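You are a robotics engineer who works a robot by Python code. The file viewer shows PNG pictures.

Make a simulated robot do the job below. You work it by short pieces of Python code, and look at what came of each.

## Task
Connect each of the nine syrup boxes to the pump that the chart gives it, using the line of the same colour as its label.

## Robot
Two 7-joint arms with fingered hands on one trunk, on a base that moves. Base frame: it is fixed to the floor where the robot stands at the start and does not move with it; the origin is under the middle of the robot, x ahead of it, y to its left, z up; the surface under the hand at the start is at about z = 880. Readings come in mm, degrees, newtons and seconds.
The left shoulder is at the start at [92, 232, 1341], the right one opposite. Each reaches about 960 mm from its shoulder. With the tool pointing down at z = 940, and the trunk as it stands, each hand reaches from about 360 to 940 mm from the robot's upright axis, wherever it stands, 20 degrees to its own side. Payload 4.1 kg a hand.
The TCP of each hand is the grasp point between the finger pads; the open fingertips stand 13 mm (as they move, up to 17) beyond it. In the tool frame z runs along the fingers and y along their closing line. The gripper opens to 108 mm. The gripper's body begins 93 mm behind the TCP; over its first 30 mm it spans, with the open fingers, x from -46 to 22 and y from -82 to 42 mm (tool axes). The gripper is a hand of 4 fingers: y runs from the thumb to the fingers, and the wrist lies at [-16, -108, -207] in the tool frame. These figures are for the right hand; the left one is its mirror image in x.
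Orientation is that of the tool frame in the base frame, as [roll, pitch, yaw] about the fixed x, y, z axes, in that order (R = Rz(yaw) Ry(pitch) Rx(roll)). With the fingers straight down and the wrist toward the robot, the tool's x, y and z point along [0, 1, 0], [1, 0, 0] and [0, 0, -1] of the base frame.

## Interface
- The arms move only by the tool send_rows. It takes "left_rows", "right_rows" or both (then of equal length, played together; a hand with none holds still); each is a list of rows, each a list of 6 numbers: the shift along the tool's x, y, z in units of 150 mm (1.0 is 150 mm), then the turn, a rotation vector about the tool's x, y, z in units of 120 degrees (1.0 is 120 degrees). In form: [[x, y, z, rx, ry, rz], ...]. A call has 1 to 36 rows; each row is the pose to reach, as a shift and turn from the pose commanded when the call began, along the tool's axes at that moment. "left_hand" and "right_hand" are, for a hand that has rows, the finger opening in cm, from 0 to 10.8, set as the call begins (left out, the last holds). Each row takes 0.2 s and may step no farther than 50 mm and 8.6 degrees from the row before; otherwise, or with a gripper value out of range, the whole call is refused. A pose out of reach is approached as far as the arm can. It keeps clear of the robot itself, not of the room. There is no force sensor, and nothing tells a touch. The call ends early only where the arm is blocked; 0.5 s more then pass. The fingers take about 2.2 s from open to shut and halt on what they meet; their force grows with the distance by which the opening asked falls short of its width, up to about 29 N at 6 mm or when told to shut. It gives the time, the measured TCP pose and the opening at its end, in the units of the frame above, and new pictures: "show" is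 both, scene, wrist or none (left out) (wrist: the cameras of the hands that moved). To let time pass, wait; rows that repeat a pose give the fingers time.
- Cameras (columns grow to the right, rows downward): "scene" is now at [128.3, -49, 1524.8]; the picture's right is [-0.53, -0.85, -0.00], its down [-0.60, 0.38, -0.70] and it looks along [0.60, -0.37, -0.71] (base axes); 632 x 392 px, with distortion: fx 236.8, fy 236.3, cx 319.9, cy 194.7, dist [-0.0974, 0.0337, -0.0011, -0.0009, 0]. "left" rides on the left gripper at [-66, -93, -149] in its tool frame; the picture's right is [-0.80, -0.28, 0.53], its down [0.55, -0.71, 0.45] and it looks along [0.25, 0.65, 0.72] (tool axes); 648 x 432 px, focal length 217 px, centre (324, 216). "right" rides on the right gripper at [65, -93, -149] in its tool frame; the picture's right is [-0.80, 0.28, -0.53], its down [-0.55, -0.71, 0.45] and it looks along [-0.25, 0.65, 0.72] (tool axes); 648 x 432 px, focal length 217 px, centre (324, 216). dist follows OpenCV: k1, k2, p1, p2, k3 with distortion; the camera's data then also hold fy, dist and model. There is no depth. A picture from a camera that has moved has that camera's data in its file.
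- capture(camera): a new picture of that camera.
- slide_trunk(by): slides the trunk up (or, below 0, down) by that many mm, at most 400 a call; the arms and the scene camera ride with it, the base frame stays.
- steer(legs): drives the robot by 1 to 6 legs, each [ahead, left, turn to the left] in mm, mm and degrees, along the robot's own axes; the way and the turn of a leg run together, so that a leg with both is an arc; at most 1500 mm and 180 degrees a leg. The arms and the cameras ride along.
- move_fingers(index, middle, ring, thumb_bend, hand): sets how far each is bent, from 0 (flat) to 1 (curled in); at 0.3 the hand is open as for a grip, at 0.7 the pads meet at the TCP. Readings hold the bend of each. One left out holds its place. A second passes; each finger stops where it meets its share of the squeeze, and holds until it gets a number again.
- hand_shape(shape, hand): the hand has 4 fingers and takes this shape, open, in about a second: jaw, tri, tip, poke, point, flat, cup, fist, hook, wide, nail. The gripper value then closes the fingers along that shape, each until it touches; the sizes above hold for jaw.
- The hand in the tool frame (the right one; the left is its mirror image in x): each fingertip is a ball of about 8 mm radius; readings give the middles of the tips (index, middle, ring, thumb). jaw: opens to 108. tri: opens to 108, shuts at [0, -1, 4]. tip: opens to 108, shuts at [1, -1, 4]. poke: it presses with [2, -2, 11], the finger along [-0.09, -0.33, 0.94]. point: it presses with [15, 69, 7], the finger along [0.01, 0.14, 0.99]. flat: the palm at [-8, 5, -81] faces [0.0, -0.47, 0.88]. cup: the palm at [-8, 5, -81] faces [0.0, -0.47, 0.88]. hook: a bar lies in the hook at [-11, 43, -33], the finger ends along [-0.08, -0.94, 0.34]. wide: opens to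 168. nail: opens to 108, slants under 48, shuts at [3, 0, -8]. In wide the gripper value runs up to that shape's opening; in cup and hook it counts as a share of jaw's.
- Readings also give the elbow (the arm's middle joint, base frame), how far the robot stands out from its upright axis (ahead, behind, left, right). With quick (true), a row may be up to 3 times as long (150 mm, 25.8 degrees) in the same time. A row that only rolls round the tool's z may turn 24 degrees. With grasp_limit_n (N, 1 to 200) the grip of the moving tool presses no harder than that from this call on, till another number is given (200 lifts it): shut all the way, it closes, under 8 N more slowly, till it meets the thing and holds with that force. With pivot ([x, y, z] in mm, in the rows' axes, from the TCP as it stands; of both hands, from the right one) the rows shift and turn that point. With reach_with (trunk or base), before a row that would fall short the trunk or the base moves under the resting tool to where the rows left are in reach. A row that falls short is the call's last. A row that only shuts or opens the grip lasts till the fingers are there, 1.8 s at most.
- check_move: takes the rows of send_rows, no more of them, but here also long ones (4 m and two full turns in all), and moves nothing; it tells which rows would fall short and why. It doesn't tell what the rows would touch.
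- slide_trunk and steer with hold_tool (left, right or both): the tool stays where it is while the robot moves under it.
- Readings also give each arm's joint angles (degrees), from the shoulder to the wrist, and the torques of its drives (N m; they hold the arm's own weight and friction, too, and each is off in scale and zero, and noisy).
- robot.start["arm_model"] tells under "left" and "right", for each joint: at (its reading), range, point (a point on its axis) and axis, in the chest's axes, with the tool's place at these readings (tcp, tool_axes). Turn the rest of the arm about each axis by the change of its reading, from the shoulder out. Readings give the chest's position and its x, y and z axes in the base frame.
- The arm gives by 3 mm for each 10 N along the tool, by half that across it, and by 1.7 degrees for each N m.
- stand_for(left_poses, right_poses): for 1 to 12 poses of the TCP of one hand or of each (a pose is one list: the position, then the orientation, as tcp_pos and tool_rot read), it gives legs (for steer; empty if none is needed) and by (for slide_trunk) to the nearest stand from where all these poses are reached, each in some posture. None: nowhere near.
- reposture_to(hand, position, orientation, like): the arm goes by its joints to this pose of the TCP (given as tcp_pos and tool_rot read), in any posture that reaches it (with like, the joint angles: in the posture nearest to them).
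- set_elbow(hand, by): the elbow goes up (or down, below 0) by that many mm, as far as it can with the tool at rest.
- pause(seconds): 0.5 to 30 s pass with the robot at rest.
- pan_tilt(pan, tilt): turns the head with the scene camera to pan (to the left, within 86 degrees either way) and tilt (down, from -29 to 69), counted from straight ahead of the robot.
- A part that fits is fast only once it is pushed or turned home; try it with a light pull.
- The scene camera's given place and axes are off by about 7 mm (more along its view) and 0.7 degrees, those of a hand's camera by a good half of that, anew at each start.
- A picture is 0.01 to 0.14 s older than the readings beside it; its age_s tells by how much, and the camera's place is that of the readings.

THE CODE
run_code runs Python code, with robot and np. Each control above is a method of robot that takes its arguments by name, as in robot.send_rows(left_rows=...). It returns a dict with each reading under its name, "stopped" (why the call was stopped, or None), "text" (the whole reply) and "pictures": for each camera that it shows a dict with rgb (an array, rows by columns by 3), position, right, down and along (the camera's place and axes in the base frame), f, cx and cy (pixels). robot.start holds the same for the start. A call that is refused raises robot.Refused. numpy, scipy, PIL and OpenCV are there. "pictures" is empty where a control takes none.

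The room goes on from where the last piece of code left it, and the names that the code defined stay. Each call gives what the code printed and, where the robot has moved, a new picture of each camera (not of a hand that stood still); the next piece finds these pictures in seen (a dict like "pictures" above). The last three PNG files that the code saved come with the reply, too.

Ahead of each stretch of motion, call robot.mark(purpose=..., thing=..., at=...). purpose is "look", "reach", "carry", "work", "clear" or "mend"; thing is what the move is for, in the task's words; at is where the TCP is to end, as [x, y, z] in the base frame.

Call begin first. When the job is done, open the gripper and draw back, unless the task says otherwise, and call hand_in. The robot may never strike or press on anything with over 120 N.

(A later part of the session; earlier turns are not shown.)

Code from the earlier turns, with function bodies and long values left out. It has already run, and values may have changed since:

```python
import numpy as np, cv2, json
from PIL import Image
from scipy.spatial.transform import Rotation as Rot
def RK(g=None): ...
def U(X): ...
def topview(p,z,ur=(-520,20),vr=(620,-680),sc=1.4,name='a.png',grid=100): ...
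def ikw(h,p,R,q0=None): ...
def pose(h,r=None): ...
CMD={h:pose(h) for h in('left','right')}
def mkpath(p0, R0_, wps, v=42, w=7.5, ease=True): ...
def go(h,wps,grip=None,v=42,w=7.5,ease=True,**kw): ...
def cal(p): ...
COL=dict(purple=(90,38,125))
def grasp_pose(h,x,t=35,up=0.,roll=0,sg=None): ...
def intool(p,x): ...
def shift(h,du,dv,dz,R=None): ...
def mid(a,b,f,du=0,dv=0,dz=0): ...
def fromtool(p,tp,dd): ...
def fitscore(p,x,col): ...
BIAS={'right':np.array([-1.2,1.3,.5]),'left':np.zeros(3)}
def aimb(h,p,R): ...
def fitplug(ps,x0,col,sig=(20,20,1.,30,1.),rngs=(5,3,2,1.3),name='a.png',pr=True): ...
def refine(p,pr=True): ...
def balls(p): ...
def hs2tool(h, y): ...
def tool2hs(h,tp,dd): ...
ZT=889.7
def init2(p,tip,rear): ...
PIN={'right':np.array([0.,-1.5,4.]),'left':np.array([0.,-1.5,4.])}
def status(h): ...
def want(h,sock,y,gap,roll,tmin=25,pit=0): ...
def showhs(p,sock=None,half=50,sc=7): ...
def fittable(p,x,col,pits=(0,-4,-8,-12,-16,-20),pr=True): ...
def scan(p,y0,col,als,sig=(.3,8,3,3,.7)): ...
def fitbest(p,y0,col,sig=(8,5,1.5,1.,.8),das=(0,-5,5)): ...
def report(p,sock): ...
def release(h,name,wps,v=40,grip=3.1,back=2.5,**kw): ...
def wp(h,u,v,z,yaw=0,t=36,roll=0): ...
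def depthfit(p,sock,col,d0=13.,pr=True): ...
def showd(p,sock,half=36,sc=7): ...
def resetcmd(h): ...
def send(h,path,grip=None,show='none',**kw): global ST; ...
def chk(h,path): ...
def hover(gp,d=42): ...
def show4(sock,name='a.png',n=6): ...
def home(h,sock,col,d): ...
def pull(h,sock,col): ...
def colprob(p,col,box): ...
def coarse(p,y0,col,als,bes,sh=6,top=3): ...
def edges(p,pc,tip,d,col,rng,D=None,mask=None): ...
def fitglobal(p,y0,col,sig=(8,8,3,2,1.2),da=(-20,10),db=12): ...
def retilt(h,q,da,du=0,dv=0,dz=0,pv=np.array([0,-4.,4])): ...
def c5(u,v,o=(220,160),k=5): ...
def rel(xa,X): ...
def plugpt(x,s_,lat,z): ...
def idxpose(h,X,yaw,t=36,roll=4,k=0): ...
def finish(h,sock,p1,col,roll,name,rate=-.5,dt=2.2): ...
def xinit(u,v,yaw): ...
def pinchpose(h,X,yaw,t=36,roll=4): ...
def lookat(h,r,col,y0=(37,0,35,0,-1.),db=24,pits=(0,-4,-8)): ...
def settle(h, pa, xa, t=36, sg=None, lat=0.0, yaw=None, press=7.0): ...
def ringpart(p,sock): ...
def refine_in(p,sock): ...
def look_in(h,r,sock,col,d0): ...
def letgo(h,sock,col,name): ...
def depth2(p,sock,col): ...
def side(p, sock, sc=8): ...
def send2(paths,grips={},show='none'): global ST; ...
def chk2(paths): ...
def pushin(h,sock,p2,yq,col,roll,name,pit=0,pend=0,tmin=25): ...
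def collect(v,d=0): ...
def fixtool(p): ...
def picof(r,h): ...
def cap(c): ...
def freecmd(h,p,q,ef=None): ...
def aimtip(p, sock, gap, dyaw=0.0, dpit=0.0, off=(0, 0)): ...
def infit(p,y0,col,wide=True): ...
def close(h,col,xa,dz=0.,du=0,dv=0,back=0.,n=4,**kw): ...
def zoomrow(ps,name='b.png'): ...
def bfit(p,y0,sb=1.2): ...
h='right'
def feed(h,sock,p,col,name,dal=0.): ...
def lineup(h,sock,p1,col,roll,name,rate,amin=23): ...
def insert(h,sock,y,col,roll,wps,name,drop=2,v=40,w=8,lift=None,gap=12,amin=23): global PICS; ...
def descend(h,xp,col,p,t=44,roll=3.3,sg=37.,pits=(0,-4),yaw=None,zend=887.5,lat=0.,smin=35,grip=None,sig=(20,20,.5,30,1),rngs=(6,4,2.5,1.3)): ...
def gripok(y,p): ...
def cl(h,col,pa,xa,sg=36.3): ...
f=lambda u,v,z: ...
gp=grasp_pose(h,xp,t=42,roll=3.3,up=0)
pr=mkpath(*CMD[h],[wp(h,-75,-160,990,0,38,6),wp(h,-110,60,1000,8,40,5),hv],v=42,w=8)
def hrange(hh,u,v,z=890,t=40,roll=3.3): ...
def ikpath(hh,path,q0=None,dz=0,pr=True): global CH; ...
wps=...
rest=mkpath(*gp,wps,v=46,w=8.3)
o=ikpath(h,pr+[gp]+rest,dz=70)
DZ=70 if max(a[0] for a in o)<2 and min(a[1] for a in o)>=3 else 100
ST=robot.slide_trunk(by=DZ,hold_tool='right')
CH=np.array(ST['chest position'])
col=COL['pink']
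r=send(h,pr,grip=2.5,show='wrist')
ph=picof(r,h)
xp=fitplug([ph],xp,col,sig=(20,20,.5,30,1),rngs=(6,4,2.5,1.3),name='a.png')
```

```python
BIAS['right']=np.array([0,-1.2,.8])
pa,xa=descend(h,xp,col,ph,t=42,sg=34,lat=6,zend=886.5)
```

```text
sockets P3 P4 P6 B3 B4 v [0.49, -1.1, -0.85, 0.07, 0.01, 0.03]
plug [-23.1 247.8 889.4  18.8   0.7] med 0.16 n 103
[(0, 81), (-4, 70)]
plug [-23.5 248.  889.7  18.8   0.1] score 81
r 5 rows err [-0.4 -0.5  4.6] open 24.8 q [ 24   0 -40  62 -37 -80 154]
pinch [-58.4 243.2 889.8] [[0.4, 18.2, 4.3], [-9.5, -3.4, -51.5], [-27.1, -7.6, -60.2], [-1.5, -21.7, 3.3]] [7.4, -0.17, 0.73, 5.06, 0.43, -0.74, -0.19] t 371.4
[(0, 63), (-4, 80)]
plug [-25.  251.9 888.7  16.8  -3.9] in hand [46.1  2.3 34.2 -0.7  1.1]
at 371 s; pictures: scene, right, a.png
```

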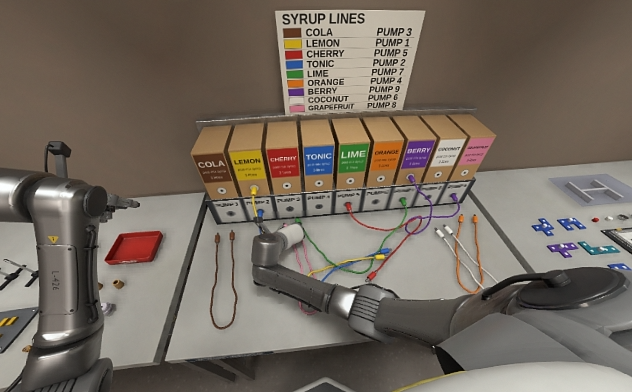

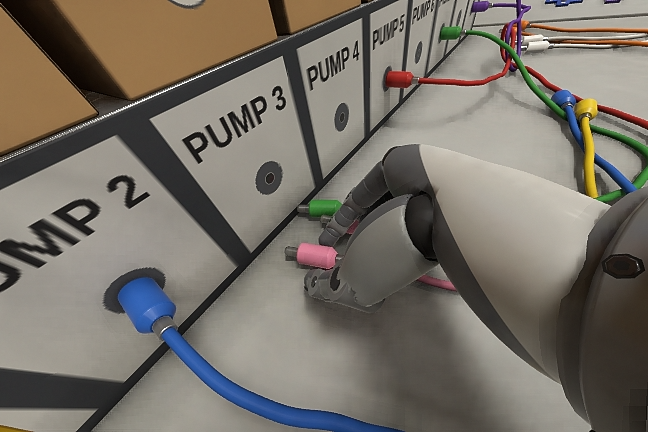

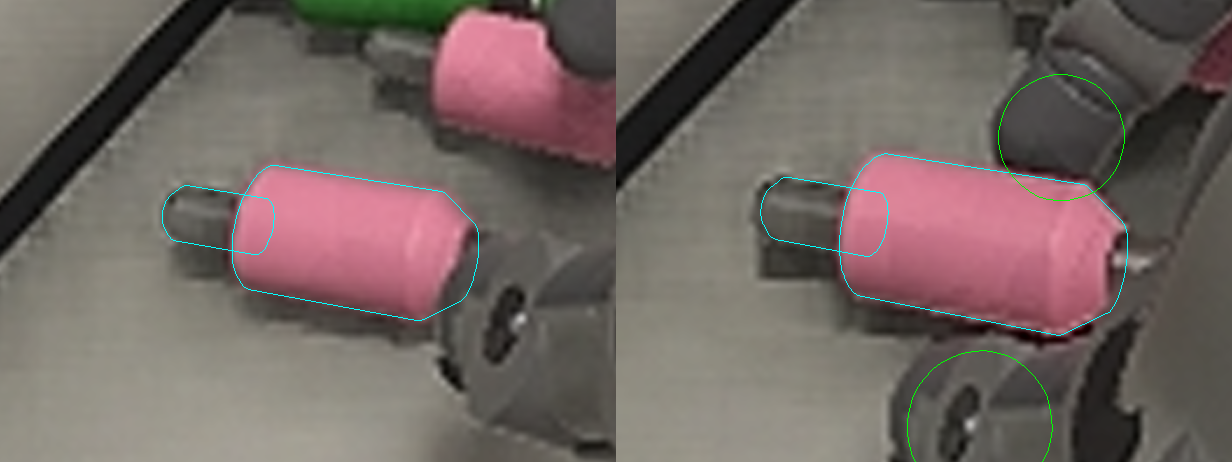

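```python
Rb,y=close(h,col,xa,dz=-1.5,back=2.5,n=5)
if y[4]>-.8 and 31<y[2]<39:
    wps=[shift(h,-4,0,35),wp(h,-75,210,1040,10,42,40),wp(h,-95,90,1130,0,42,60),wp(h,-150,-30,1110,-5,42,50),wp(h,-290,-130,1000,-25,42,15),wp(h,-365,-195,930,-40,42,4),wp(h,-335,-245,902,-42,42,3),aimb(h,*wp(h,-325,-255,893,-42,42,3))]
    robot.mark(purpose='carry',thing='pink line',at=list(map(float,wps[-1][0])))
    r=go(h,wps,v=47,w=8.3,show='wrist');status(h)
    p=picof(r,h);refine(p,False);print(infit(p,y-[8,0,0,0,1],col),p['score'])
    ps=cap('scene');topview(cal(ps),ZT,ur=(-470,20),vr=(450,-450),name='a.png',sc=1.6);
```

```text
r 5 rows err [-0.1 -0.4  5.6] open 11.2 q [ 24   0 -40  63 -37 -80 154]
pinch [-60.5 242.5 889.3] [[1.9, 13.5, 4.0], [-8.7, -2.9, -57.7], [-27.0, -7.0, -66.5], [-0.1, -14.6, 3.3]] [7.5, -1.94, 0.66, 4.54, 0.67, -0.45, -0.32] t 372.9
in hand [44.4 -1.7 35.8 -1.3  1. ] [(71, 44.4)] hrel 0.7
r 23 rows err [ 2.3 -2.9  1.9] open 9.4 q [ -19   11   -6  105  -40 -100  164]
pinch [-322.7 -256.8  894.1] [[2.1, 11.3, 4.2], [-9.3, -2.1, -63.2], [-27.5, -3.7, -71.0], [-0.2, -12.7, 3.5]] [0.48, 4.51, 0.51, 7.5, -0.77, -0.12, -0.01] t 378.0
[37.3 -0.5 35.2 -2.9 -0.1] 74.48966634117026
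at 379 s; pictures: scene, right, b.png, a.png
```

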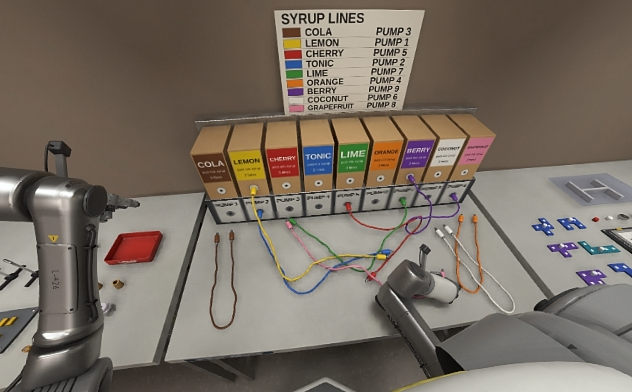

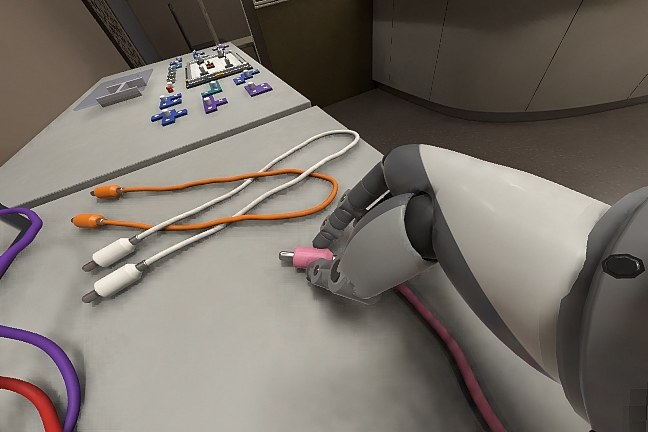

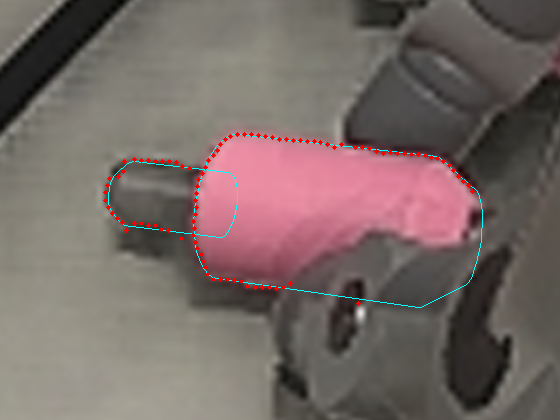

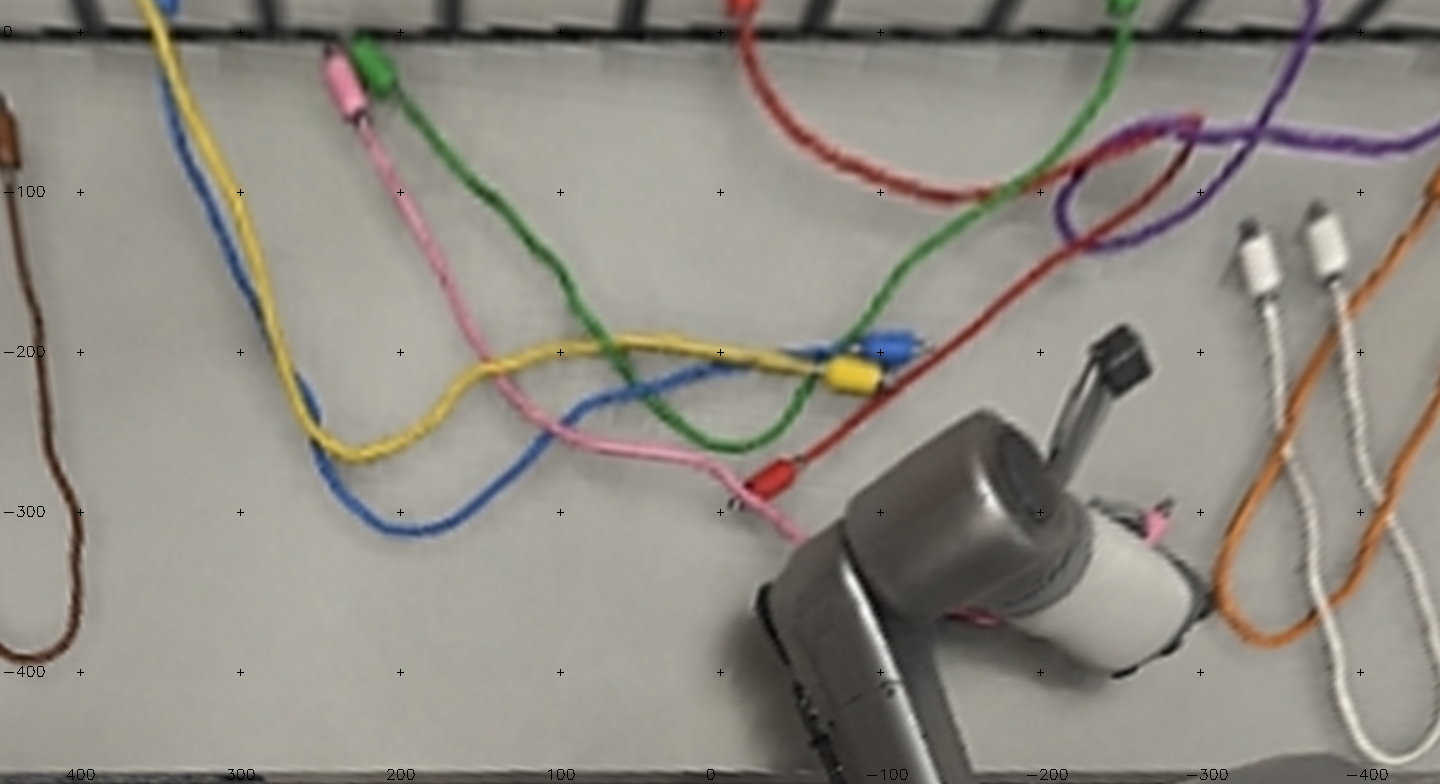

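```python
sock=('P',8);roll=50
xa=fittable(p,fromtool(p,*hs2tool(h,p['y'])),col,pits=(8,4,0));print(xa)
wps=[wp(h,-322,-330,925,-50,42,4),wp(h,-308,-475,935,-55,42,4),wp(h,-215,-425,975,-25,42,28),wp(h,-120,-352,955,-4,40,roll)]
chk(h,mkpath(*CMD[h],wps+[aimb(h,*want(h,sock,np.array([37,0,36,0,0.]),g,roll)) for g in(12,-20)],v=46,w=8.3))
f=lambda s_,z:freecmd(h,p,pinchpose(h,plugpt(xa,s_,0,z),-42,42,3.3),ef=[1.5,-2,1.5])
robot.mark(purpose='reach',thing='pink line',at=list(map(float,f(36,890)[0])))
r=send(h,[f(36,893.5),f(36.5,893),f(36.5,890),f(36.5,886.5)],grip=2.6,show='wrist');status(h)
pa,xa=lookat(h,r,col,y0=(42,0,36,0,0),pits=(0,-4));pa['yy']=tool2hs(h,*intool(pa,xa))
```

```text
[(8, 71), (4, 64), (0, 55)]
[-295.8 -277.3  895.3  -40.5    7.8]
18 every row is in reach
r 4 rows err [ 0.8 -3.   3.4] open 31.7 q [-19  11  -5 104 -40 -99 164]
pinch [-323.8 -256.9  889.8] [[1.1, 19.1, 3.3], [-8.8, -4.6, -56.7], [-27.0, -6.3, -61.5], [-1.5, -23.0, 3.1]] [-0.72, 2.34, 0.38, 5.82, 0.25, -0.64, -0.06] t 380.4
[(0, 19), (-4, 19)]
plug [-312.8 -293.1  889.7  -68.7   -0. ] in hand [40.5 26.6 36.3  3.3  0.1]
at 381 s; pictures: scene, right, a.png
```

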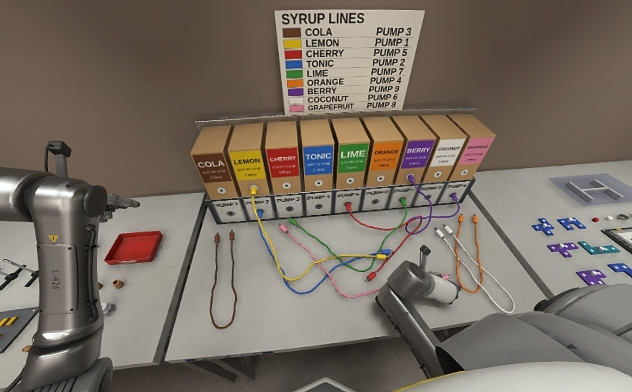

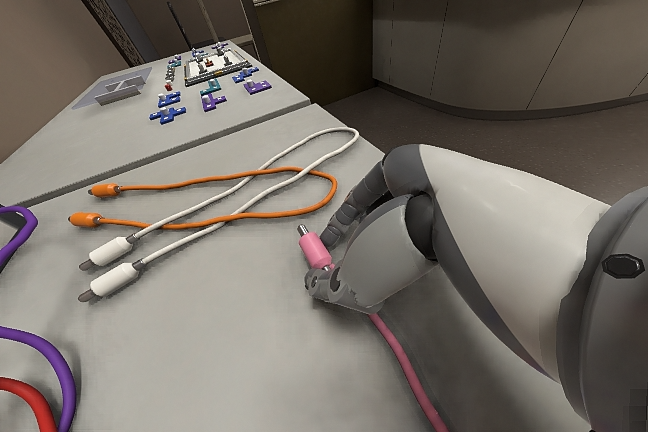

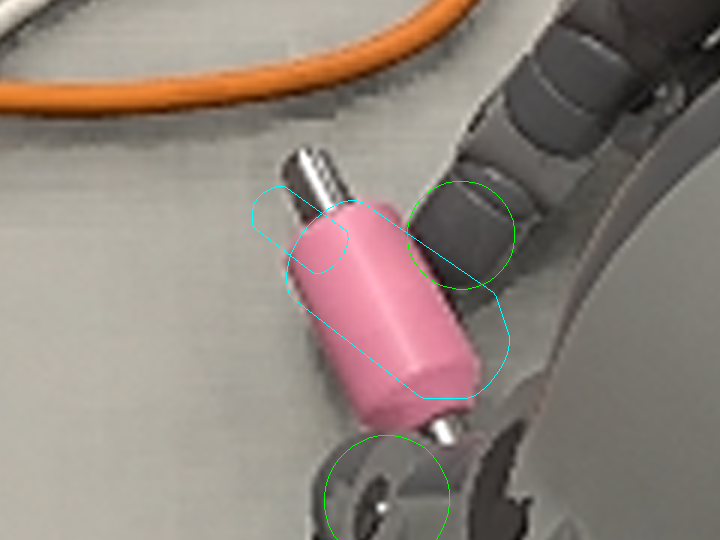

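```python
x0=init2(pa,(302,225),(326,267));xa=fitplug([pa],x0,col,sig=(20,20,.3,30,1),rngs=(4,2.5,1.3),name='a.png');print(fitscore(pa,xa,col))
X=plugpt(xa,36,0,890);print(U(X))
for yw in(-60,-70,-80,-90,-97):
    ikpath(h,mkpath(*CMD[h],[pinchpose(h,X,yw,42,3.3)]))
chk(h,mkpath(*CMD[h],[pinchpose(h,X+[0,0,5],xa[3]+4,42,3.3)]))
ps=cap('scene');topview(cal(ps),ZT,ur=(-470,20),vr=(450,-450),name='b.png',sc=1.6);
```

```text
plug [-320.6 -294.4  889.8  -90.1    0.6] med 0.21 n 92
58.8019358493081
[-320.5 -258.4  890. ]
max err 0 bad rows [] min margin 4 last [3, -19, 39, 94, -68, -83, 150]
max err 0 bad rows [] min margin 2 last [13, -21, 50, 89, -74, -85, 155]
max err 0 bad rows [] min margin 2 last [23, -20, 63, 84, -79, -86, 160]
max err 0 bad rows [] min margin 2 last [31, -18, 74, 79, -84, -88, 166]
max err 2 bad rows [] min margin 2 last [36, -16, 81, 76, -86, -91, 170]
8 every row is in reach
at 381 s; pictures: scene, right, a.png, b.png
```

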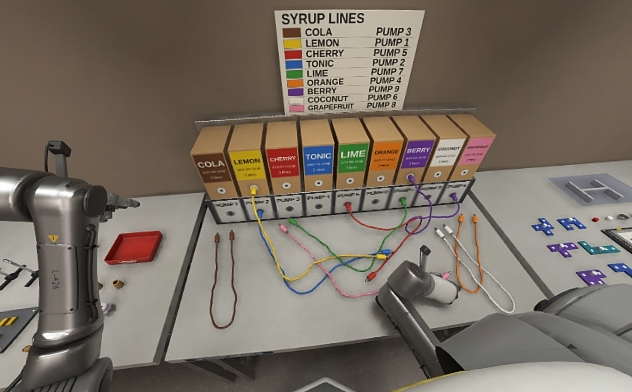

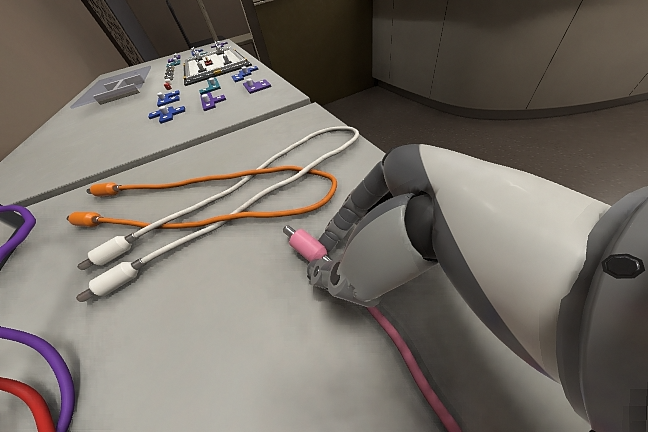

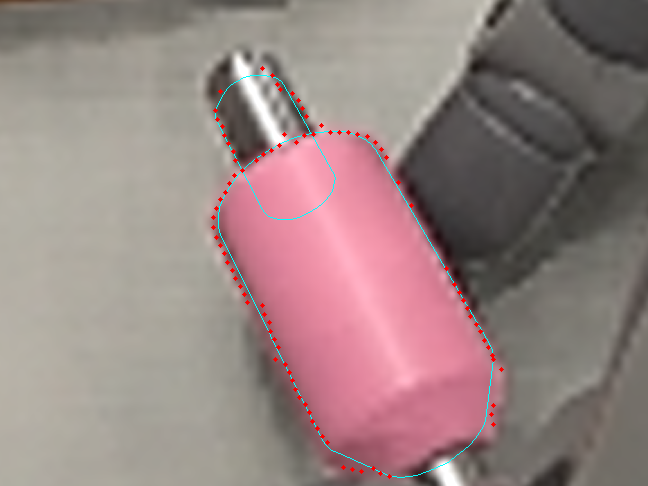

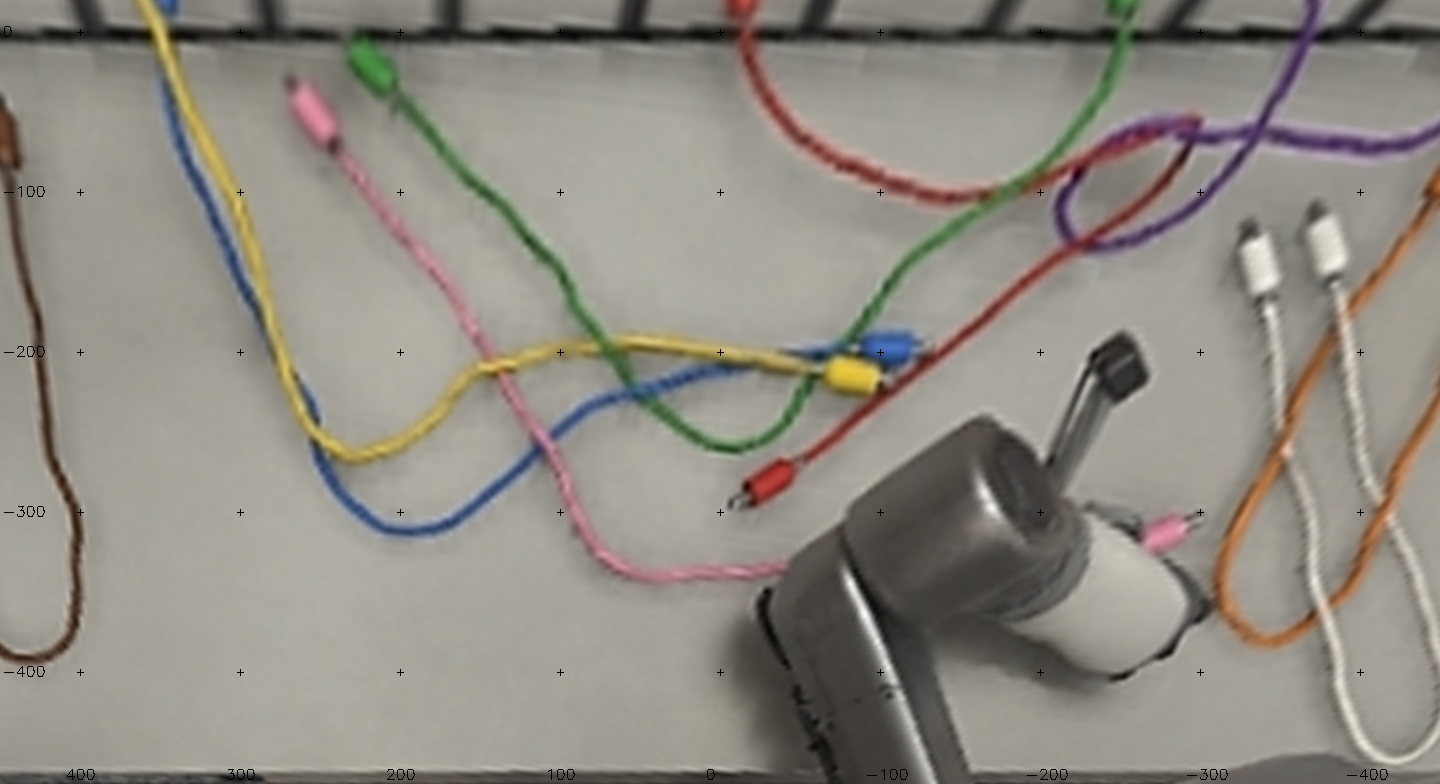

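```python
xg=xinit(-3,230,40);gp=grasp_pose(h,xg*[1,1,1,0,1]+[0,0,0,34,0],t=44,roll=3.3,up=0);gp=pinchpose(h,plugpt(xg,36,0,890),34,44,3.3);hv=hover(gp,48)
pr=mkpath(*CMD[h],[shift(h,0,0,30),wp(h,-250,-150,985,-25,42,5),wp(h,-150,60,990,12,43,4),hv],v=45,w=8.3)
wps=[wp(h,-45,200,915,38,44,4),wp(h,-130,230,985,65,42,10),wp(h,-270,290,975,100,42,8),wp(h,-360,315,915,118,42,3),wp(h,-372,322,893,120,42,3)]
rest=mkpath(*gp,wps,v=46,w=8.3);print(len(pr),len(rest))
if chk(h,pr+[gp]+rest):
    robot.mark(purpose='reach',thing='green line',at=list(map(float,gp[0])))
    r=send(h,pr,grip=2.8,show='wrist');ph=picof(r,h);refine(ph);col=COL['green']
    xg=fitplug([ph],xg,col,sig=(20,20,.5,30,1),rngs=(6,4,2.5,1.3),name='a.png');print(fitscore(ph,xg,col))
    ps=cap('scene');topview(cal(ps),ZT,ur=(-470,20),vr=(450,-450),name='b.png',sc=1.6);
```

```text
15 14
30 every row is in reach
r 15 rows err [-1.  -0.1 -0.4] open 29.0 q [ 16  12 -38  84 -32 -70 137]
sockets P3 P4 P6 P8 B3 B4 v [-0.51, 0.01, 0.39, -0.0, -0.05, -0.08]
plug [ -1.4 236.2 889.7  42.6   0.7] med 0.12 n 102
81.66628226064888
at 385 s; pictures: scene, right, a.png, b.png
```

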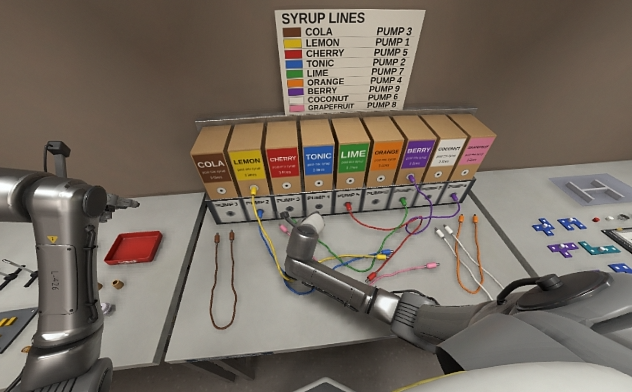

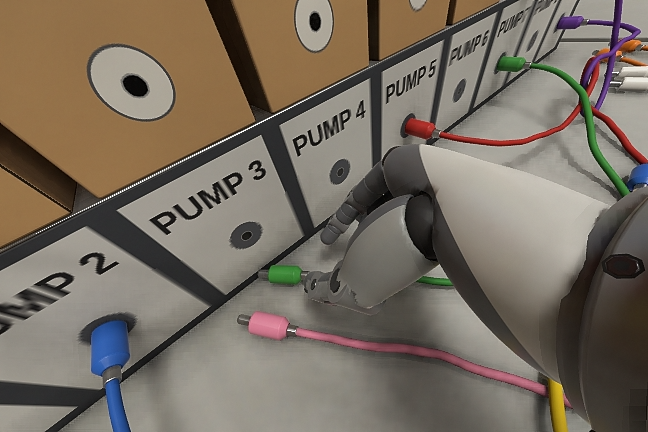

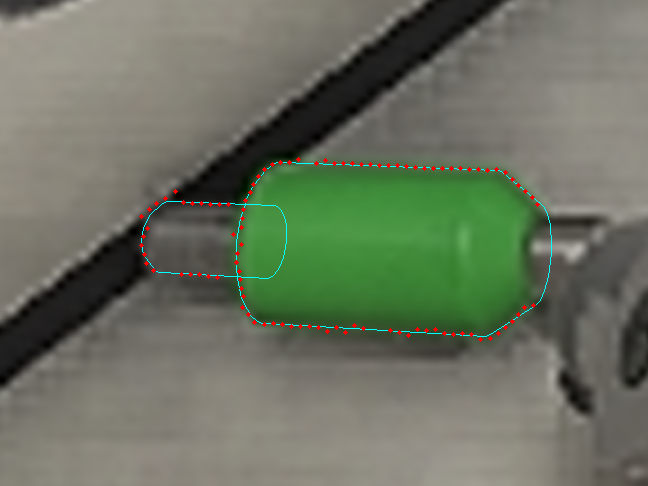

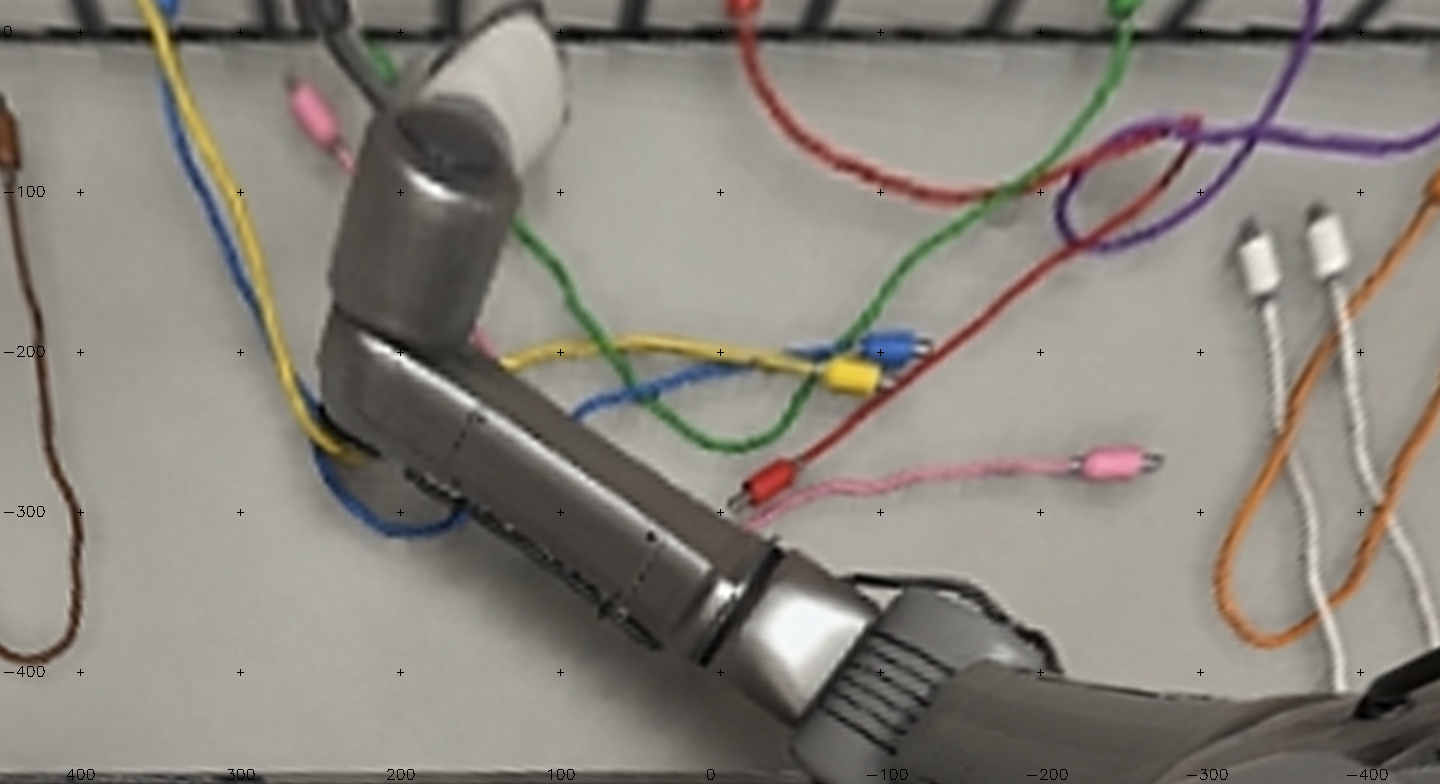

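```python
BIAS['right']=np.array([0,-.8,.8])
pa,xa=descend(h,xg,col,ph,t=44,sg=36.5,yaw=36,zend=887)
if pa is not None and abs(pa['yy'][1])<12 and 32<pa['yy'][2]<40:
    Rb,y=close(h,col,xa,dz=-1.5,back=float(np.clip(36.5-pa['yy'][2]+1,-1,4)),n=5)
    if y[4]>-.8 and 31<y[2]<39.5:
        wps=[shift(h,-12,-8,22),wp(h,-130,225,975,62,44,8),wp(h,-270,285,965,100,43,6),wp(h,-360,315,915,118,42,3),aimb(h,*wp(h,-372,322,893,120,42,3))]
        robot.mark(purpose='carry',thing='green line',at=list(map(float,wps[-1][0])))
        r=go(h,wps,v=47,w=8.3,show='wrist');status(h)
        ps=cap('scene');topview(cal(ps),ZT,ur=(-470,20),vr=(550,-350),name='c.png',sc=1.6);
```

```text
sockets P3 P4 P6 P8 B3 B4 v [-0.51, 0.01, 0.39, -0.0, -0.05, -0.08]
plug [ -1.5 236.4 889.8  43.2   1.2] med 0.09 n 101
[(0, 81), (-4, 69)]
plug [ -1.7 236.3 889.7  43.    0.1] score 81
r 6 rows err [ 0.6 -1.8  4.4] open 29.3 q [ 20   9 -38  70 -33 -62 142]
pinch [-28.8 210.1 890.3] [[1.0, 21.3, 4.2], [-9.1, -3.8, -50.4], [-27.6, -6.8, -59.6], [-1.5, -23.0, 3.1]] [8.09, 0.81, 0.46, 6.21, 0.11, -0.1, -0.03] t 386.4
[(0, 96), (-4, 87)]
plug [ -1.5 236.1 889.7  43.1   0.2] in hand [44.5 -7.4 36.8 -3.4 -1.1]
r 5 rows err [ 0.6 -1.1  4.8] open 12.3 q [ 20   9 -38  70 -33 -62 142]
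pinch [-29.4 210.3 889.2] [[1.7, 12.6, 3.6], [-9.3, -4.0, -55.4], [-27.5, -6.9, -62.1], [0.7, -14.1, 3.5]] [7.62, 0.41, 1.39, 5.24, -0.01, -0.2, -0.17] t 387.8
in hand [45.  -8.1 37.4 -1.8 -0.1] [(82, 45.0)] hrel -0.5
r 14 rows err [ 0.3 -3.1 -1. ] open 11.0 q [ 15  33 -70 109   3 -34  86]
pinch [-371.7  319.7  891.2] [[3.4, 11.2, 5.1], [-8.7, -2.4, -64.0], [-27.4, -3.5, -72.2], [0.7, -14.1, 3.5]] [6.41, 2.0, 1.99, 9.49, -0.5, 1.11, 0.2] t 391.1
at 391 s; pictures: scene, right, a.png, b.png, c.png
```

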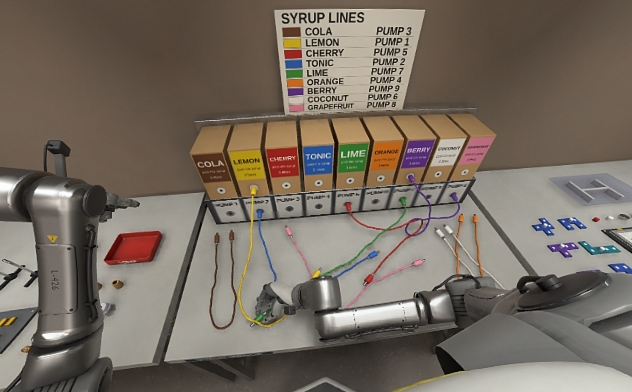

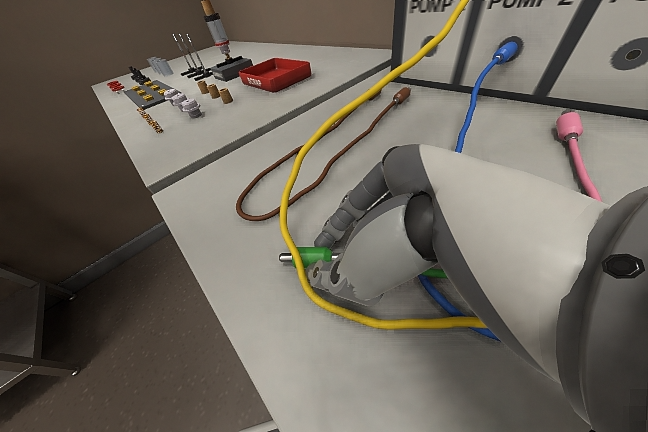

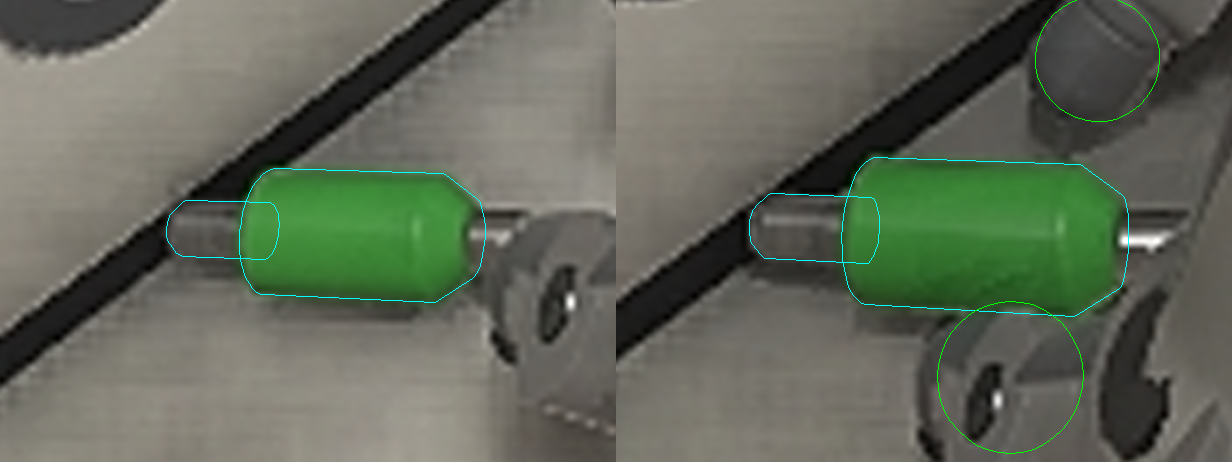

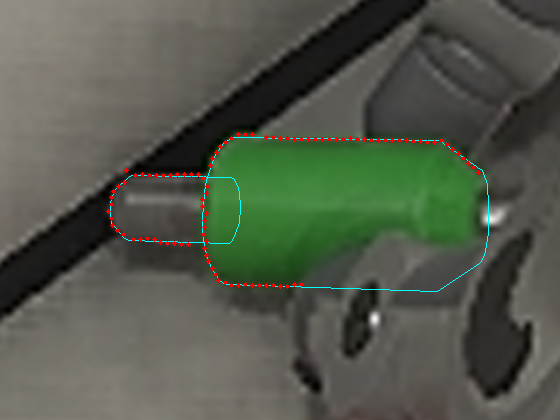

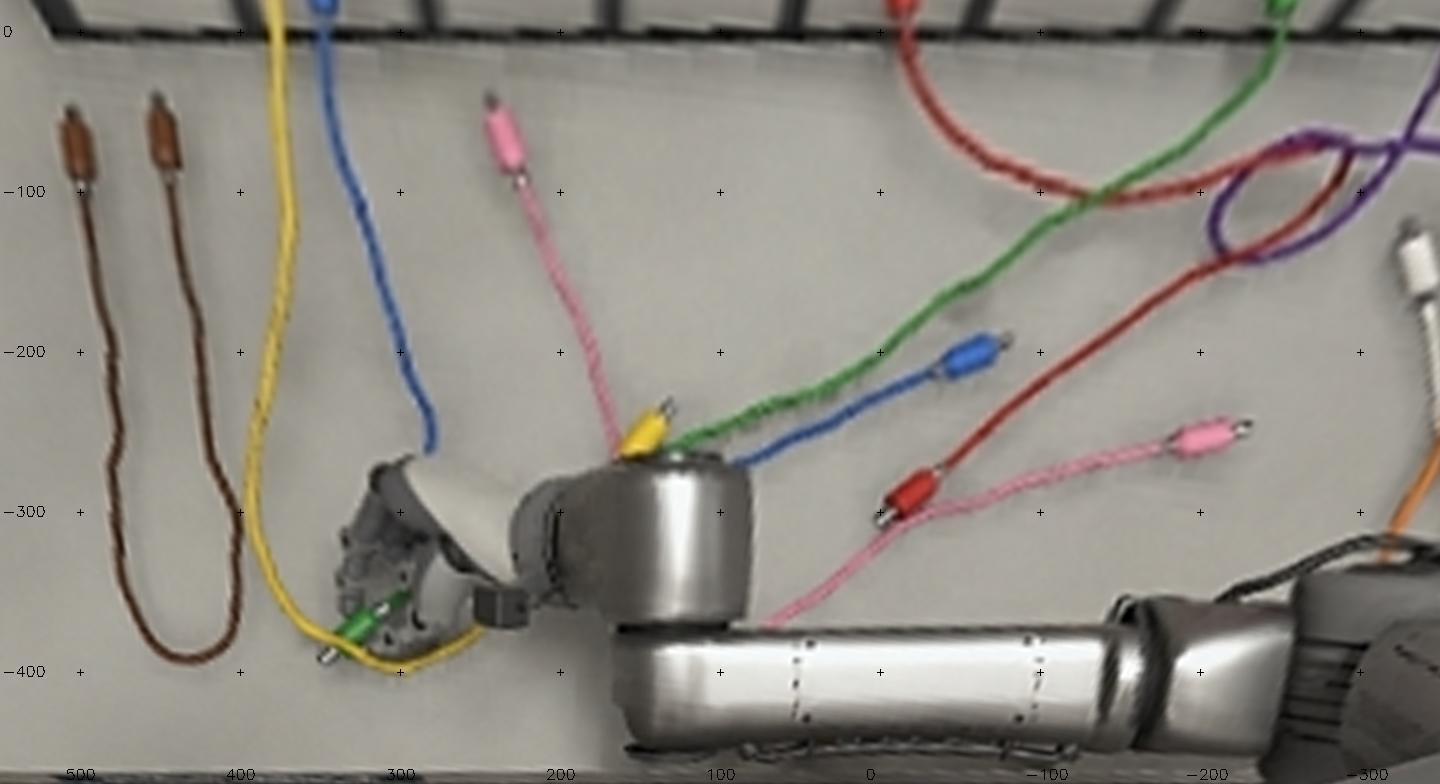

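```python
wps=[wp(h,-352,290,900,115,42,3),wp(h,-270,258,912,88,42,4),wp(h,-190,250,905,58,42,3),aimb(h,*wp(h,-160,256,893.5,48,42,3))]
robot.mark(purpose='carry',thing='green line',at=list(map(float,wps[-1][0])))
r=go(h,wps,v=35,w=8.3,show='wrist');status(h)
ps=cap('scene');topview(cal(ps),ZT,ur=(-470,20),vr=(550,-350),name='c.png',sc=1.6);
```

```text
r 12 rows err [ 0.8 -0.1  0.9] open 7.0 q [  7   9 -45  89 -37 -65 131]
pinch [-159.2  256.7  893.6] [[2.8, 12.7, 5.2], [-9.4, -1.5, -64.7], [-27.4, -3.5, -72.2], [1.0, -14.8, 2.7]] [7.13, -0.81, 1.23, 8.24, -1.03, 0.18, 0.17] t 394.1
at 394 s; pictures: scene, right, c.png
```

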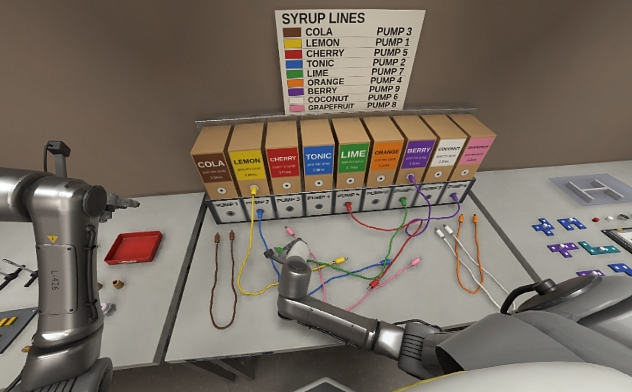

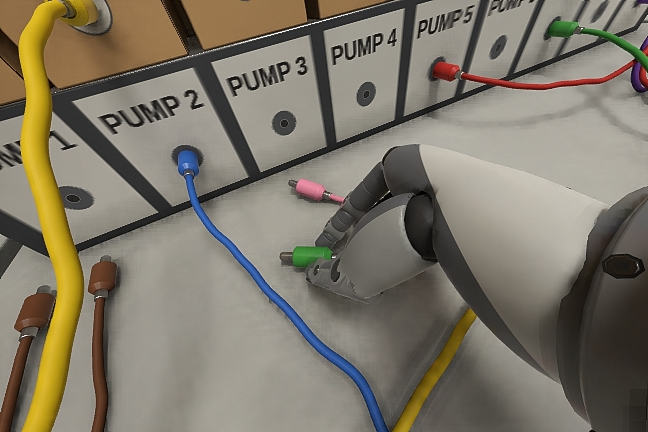

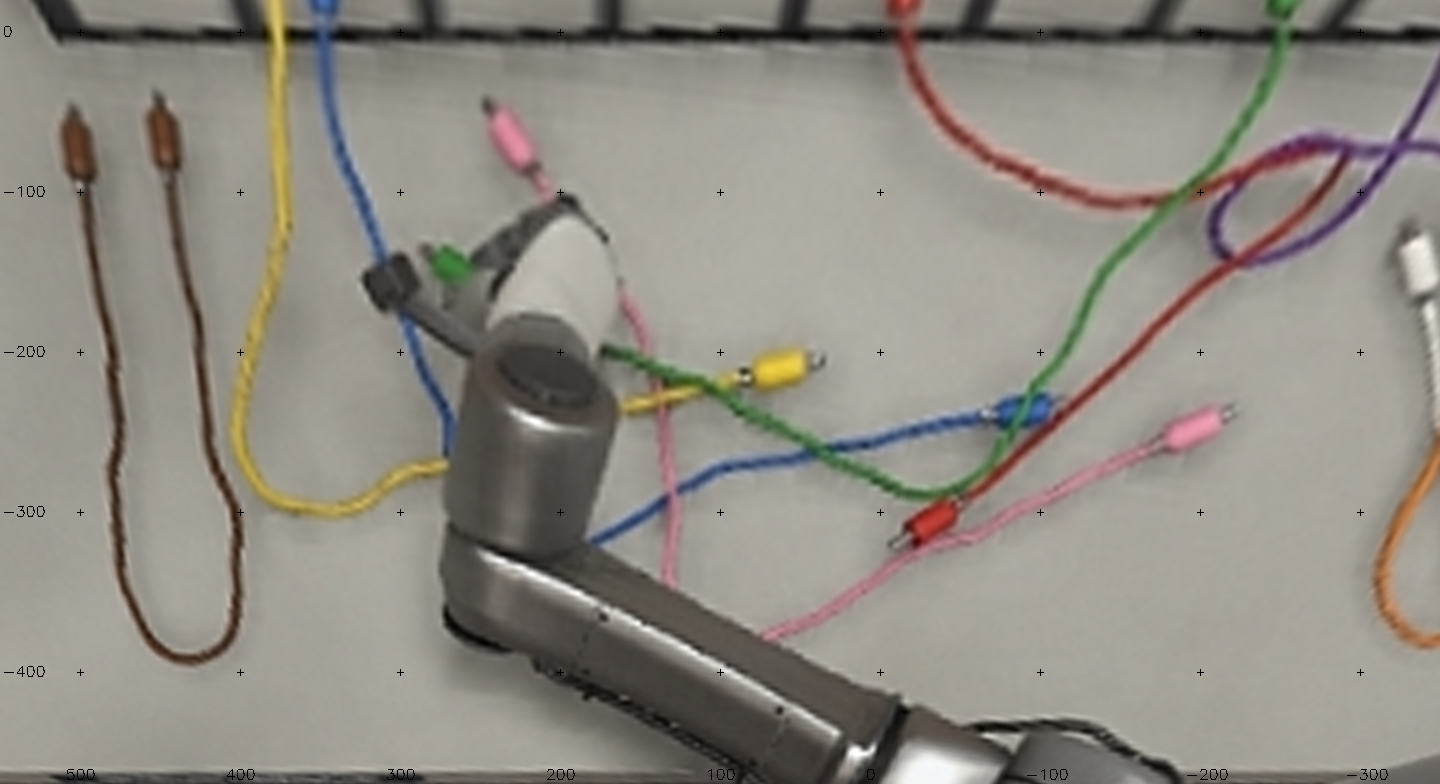

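```python
sock=('B',5);roll=78
p=picof(r,h);refine(p,False);y=infit(p,np.array([42,-6,36,-1,-3.]),col);xa=fittable(p,fromtool(p,*hs2tool(h,y)),col,pits=(4,0));print(y,xa)
wps=[wp(h,-165,235,960,42,43,20),wp(h,-150,130,1050,20,42,55),wp(h,-85,15,1065,3,40,76)]
chk(h,mkpath(*CMD[h],wps+[aimb(h,*want(h,sock,np.array([38,0,36,0,0.]),g,roll)) for g in(12,-20)],v=46,w=8.3))
f=lambda s_,z:freecmd(h,p,pinchpose(h,plugpt(xa,s_,0,z),xa[3],43,3.3),ef=[.8,-.3,.9])
robot.mark(purpose='reach',thing='green line',at=list(map(float,f(36,890)[0])))
r=send(h,[f(36,893.5),f(36.5,893),f(36.5,890),f(36.5,886.5)],grip=2.4,show='wrist');status(h)
pa,xa=lookat(h,r,col,y0=(42,0,36,0,0),pits=(0,-4));pa['yy']=tool2hs(h,*intool(pa,xa))
```

```text
[(4, 69), (0, 80)]
[44.6 -8.  39.2  0.5 -1.7] [-134.7  287.1  889.7   58.    -0.1]
14 every row is in reach
Traceback (most recent call last):
  File "code150", line 8, in <module>
    r=send(h,[f(36,893.5),f(36.5,893),f(36.5,890),f(36.5,886.5)],grip=2.4,show='wrist');status(h)
  File "code56", line 8, in send
    r=robot.send_rows(**a,show=show,**kw);ST=r
Refused: row 1 steps farther than a row can; nothing moved
at 394 s; pictures: scene
```

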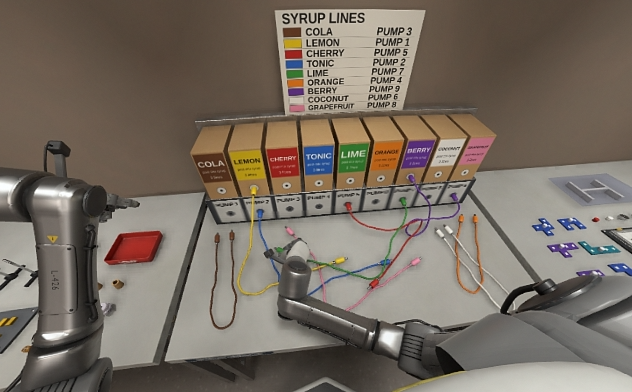

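```python
r=send(h,[mid(CMD[h],f(37,893.5),.4),f(36.5,893),f(36.5,890),f(36.5,886.5)],grip=2.4,show='wrist');status(h)
pa,xa=lookat(h,r,col,y0=(42,0,36,0,0),pits=(0,-4));pa['yy']=tool2hs(h,*intool(pa,xa))
```

```text
r 4 rows err [ 1.9 -0.4  4.4] open 30.8 q [  9  15 -47  90 -31 -57 129]
pinch [-153.9  257.2  890.2] [[1.7, 18.6, 3.2], [-10.0, -4.9, -54.3], [-27.3, -6.4, -64.9], [-1.3, -20.4, 2.2]] [4.91, 2.14, 1.16, 5.45, -0.12, -0.61, -0.19] t 395.4
[(0, 98), (-4, 101)]
plug [-137.8  289.7  888.7   67.5   -3.9] in hand [48.  -9.2 35.8 -0.3  1.8]
at 395 s; pictures: scene, right, a.png
```

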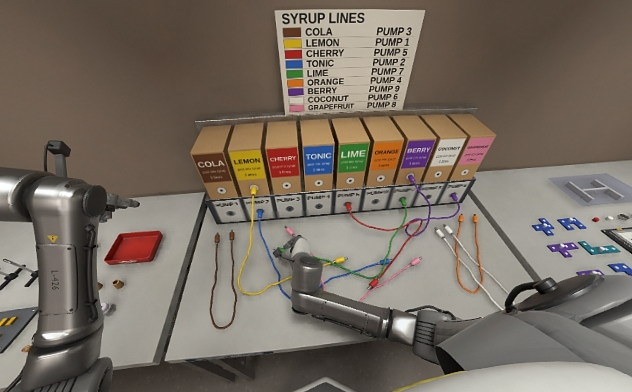

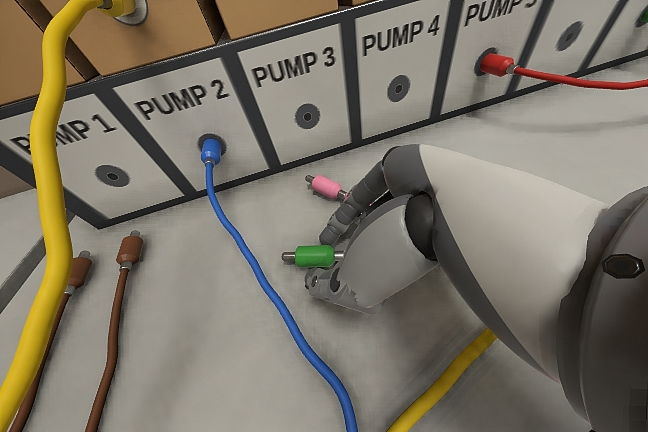

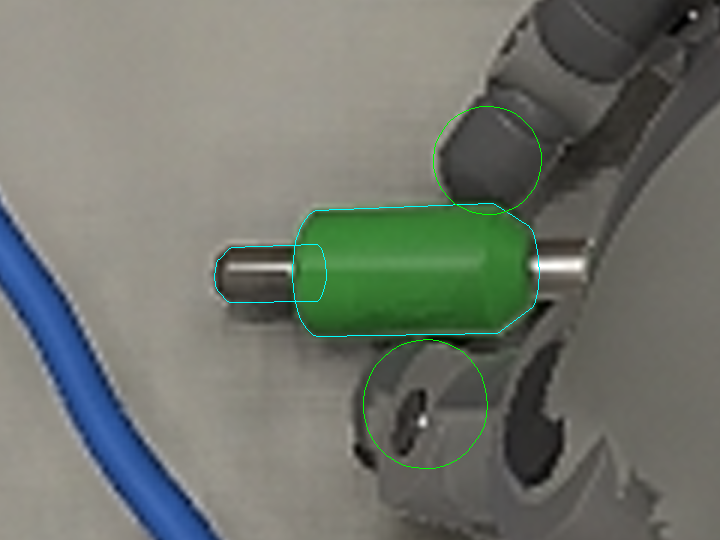

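```python
def close(h,col,xa,dz=0.,du=0,dv=0,back=0.,dyaw=0.,n=5,**kw):
    b=-back*np.array([np.cos(np.radians(xa[3])),np.sin(np.radians(xa[3]))])
    q=shift(h,du+b[0],dv+b[1],dz);R2=Rot.from_euler('z',np.clip(dyaw,-8,8),degrees=True).as_matrix()@q[1];q=(q[0]+q[1]@PIN[h]-R2@PIN[h],R2)
    r=send(h,[q]*n,grip=0,show='wrist',**kw);status(h)
    p=picof(r,h);refine(p,False);y0=tool2hs(h,*intool(p,xa));y0[3]=p['tips'][[0,3]].mean(0)[1]+(.7 if h=='left' else -.3);y0[1]=0
    y=fitglobal(p,y0,col,sig=(2,8,3,1.2,.5),da=(0,0));p['hrel']=y[4]+p['tips'][[0,3],2].mean()*.8-3.2;print('in hand',y,p['alts'],'hrel',round(p['hrel'],1))
    Image.fromarray(showhs(p,half=40,sc=7)).save('b.png');return p,y
def cl(h,col,pa,xa,sg=36.3):
    yy=pa['yy'];m=(-1 if h=='right' else 1);lat=(yy[3]+1)*.6*m;a=np.radians(xa[3])
    return close(h,col,xa,dz=float(np.clip(-1.4+yy[4]*.6,-3,0)),back=float(np.clip((sg-yy[2])*1.1+.5,-3,4.5)),du=-np.sin(a)*lat,dv=np.cos(a)*lat,dyaw=m*yy[1]*.85 if abs(yy[1])>3 else 0)
def gripok(y,p): return -1.5<y[4]<2.6 and 33<y[2]<38.8 and abs(y[1])<8 and p['score']>38
Rb,y=cl(h,col,pa,xa)
if gripok(y,Rb):
    wps=[wp(h,-162,235,965,48,43,24),wp(h,-150,130,1050,22,42,58),wp(h,-85,15,1065,3,40,77)]
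    ok=insert(h,sock,y,col,roll,wps,'green line',lift=shift(h,0,0,22),v=45,w=8.3,drop=4,gap=13);print(ok);show4(sock)
```

```text
r 5 rows err [ 1.5 -2.3  3.6] open 19.3 q [ 10  20 -49  92 -26 -51 124]
pinch [-154.4  254.2  889.1] [[1.7, 13.8, 2.2], [-9.4, -3.4, -62.6], [-26.8, -5.0, -70.8], [0.1, -13.4, 2.1]] [5.44, 1.47, 1.07, 6.15, -0.24, -0.2, -0.1] t 396.9
in hand [45.4 -5.6 36.1 -0.9  2.6] [(86, 45.4)] hrel 1.1
at 397 s; pictures: scene, right, b.png
```

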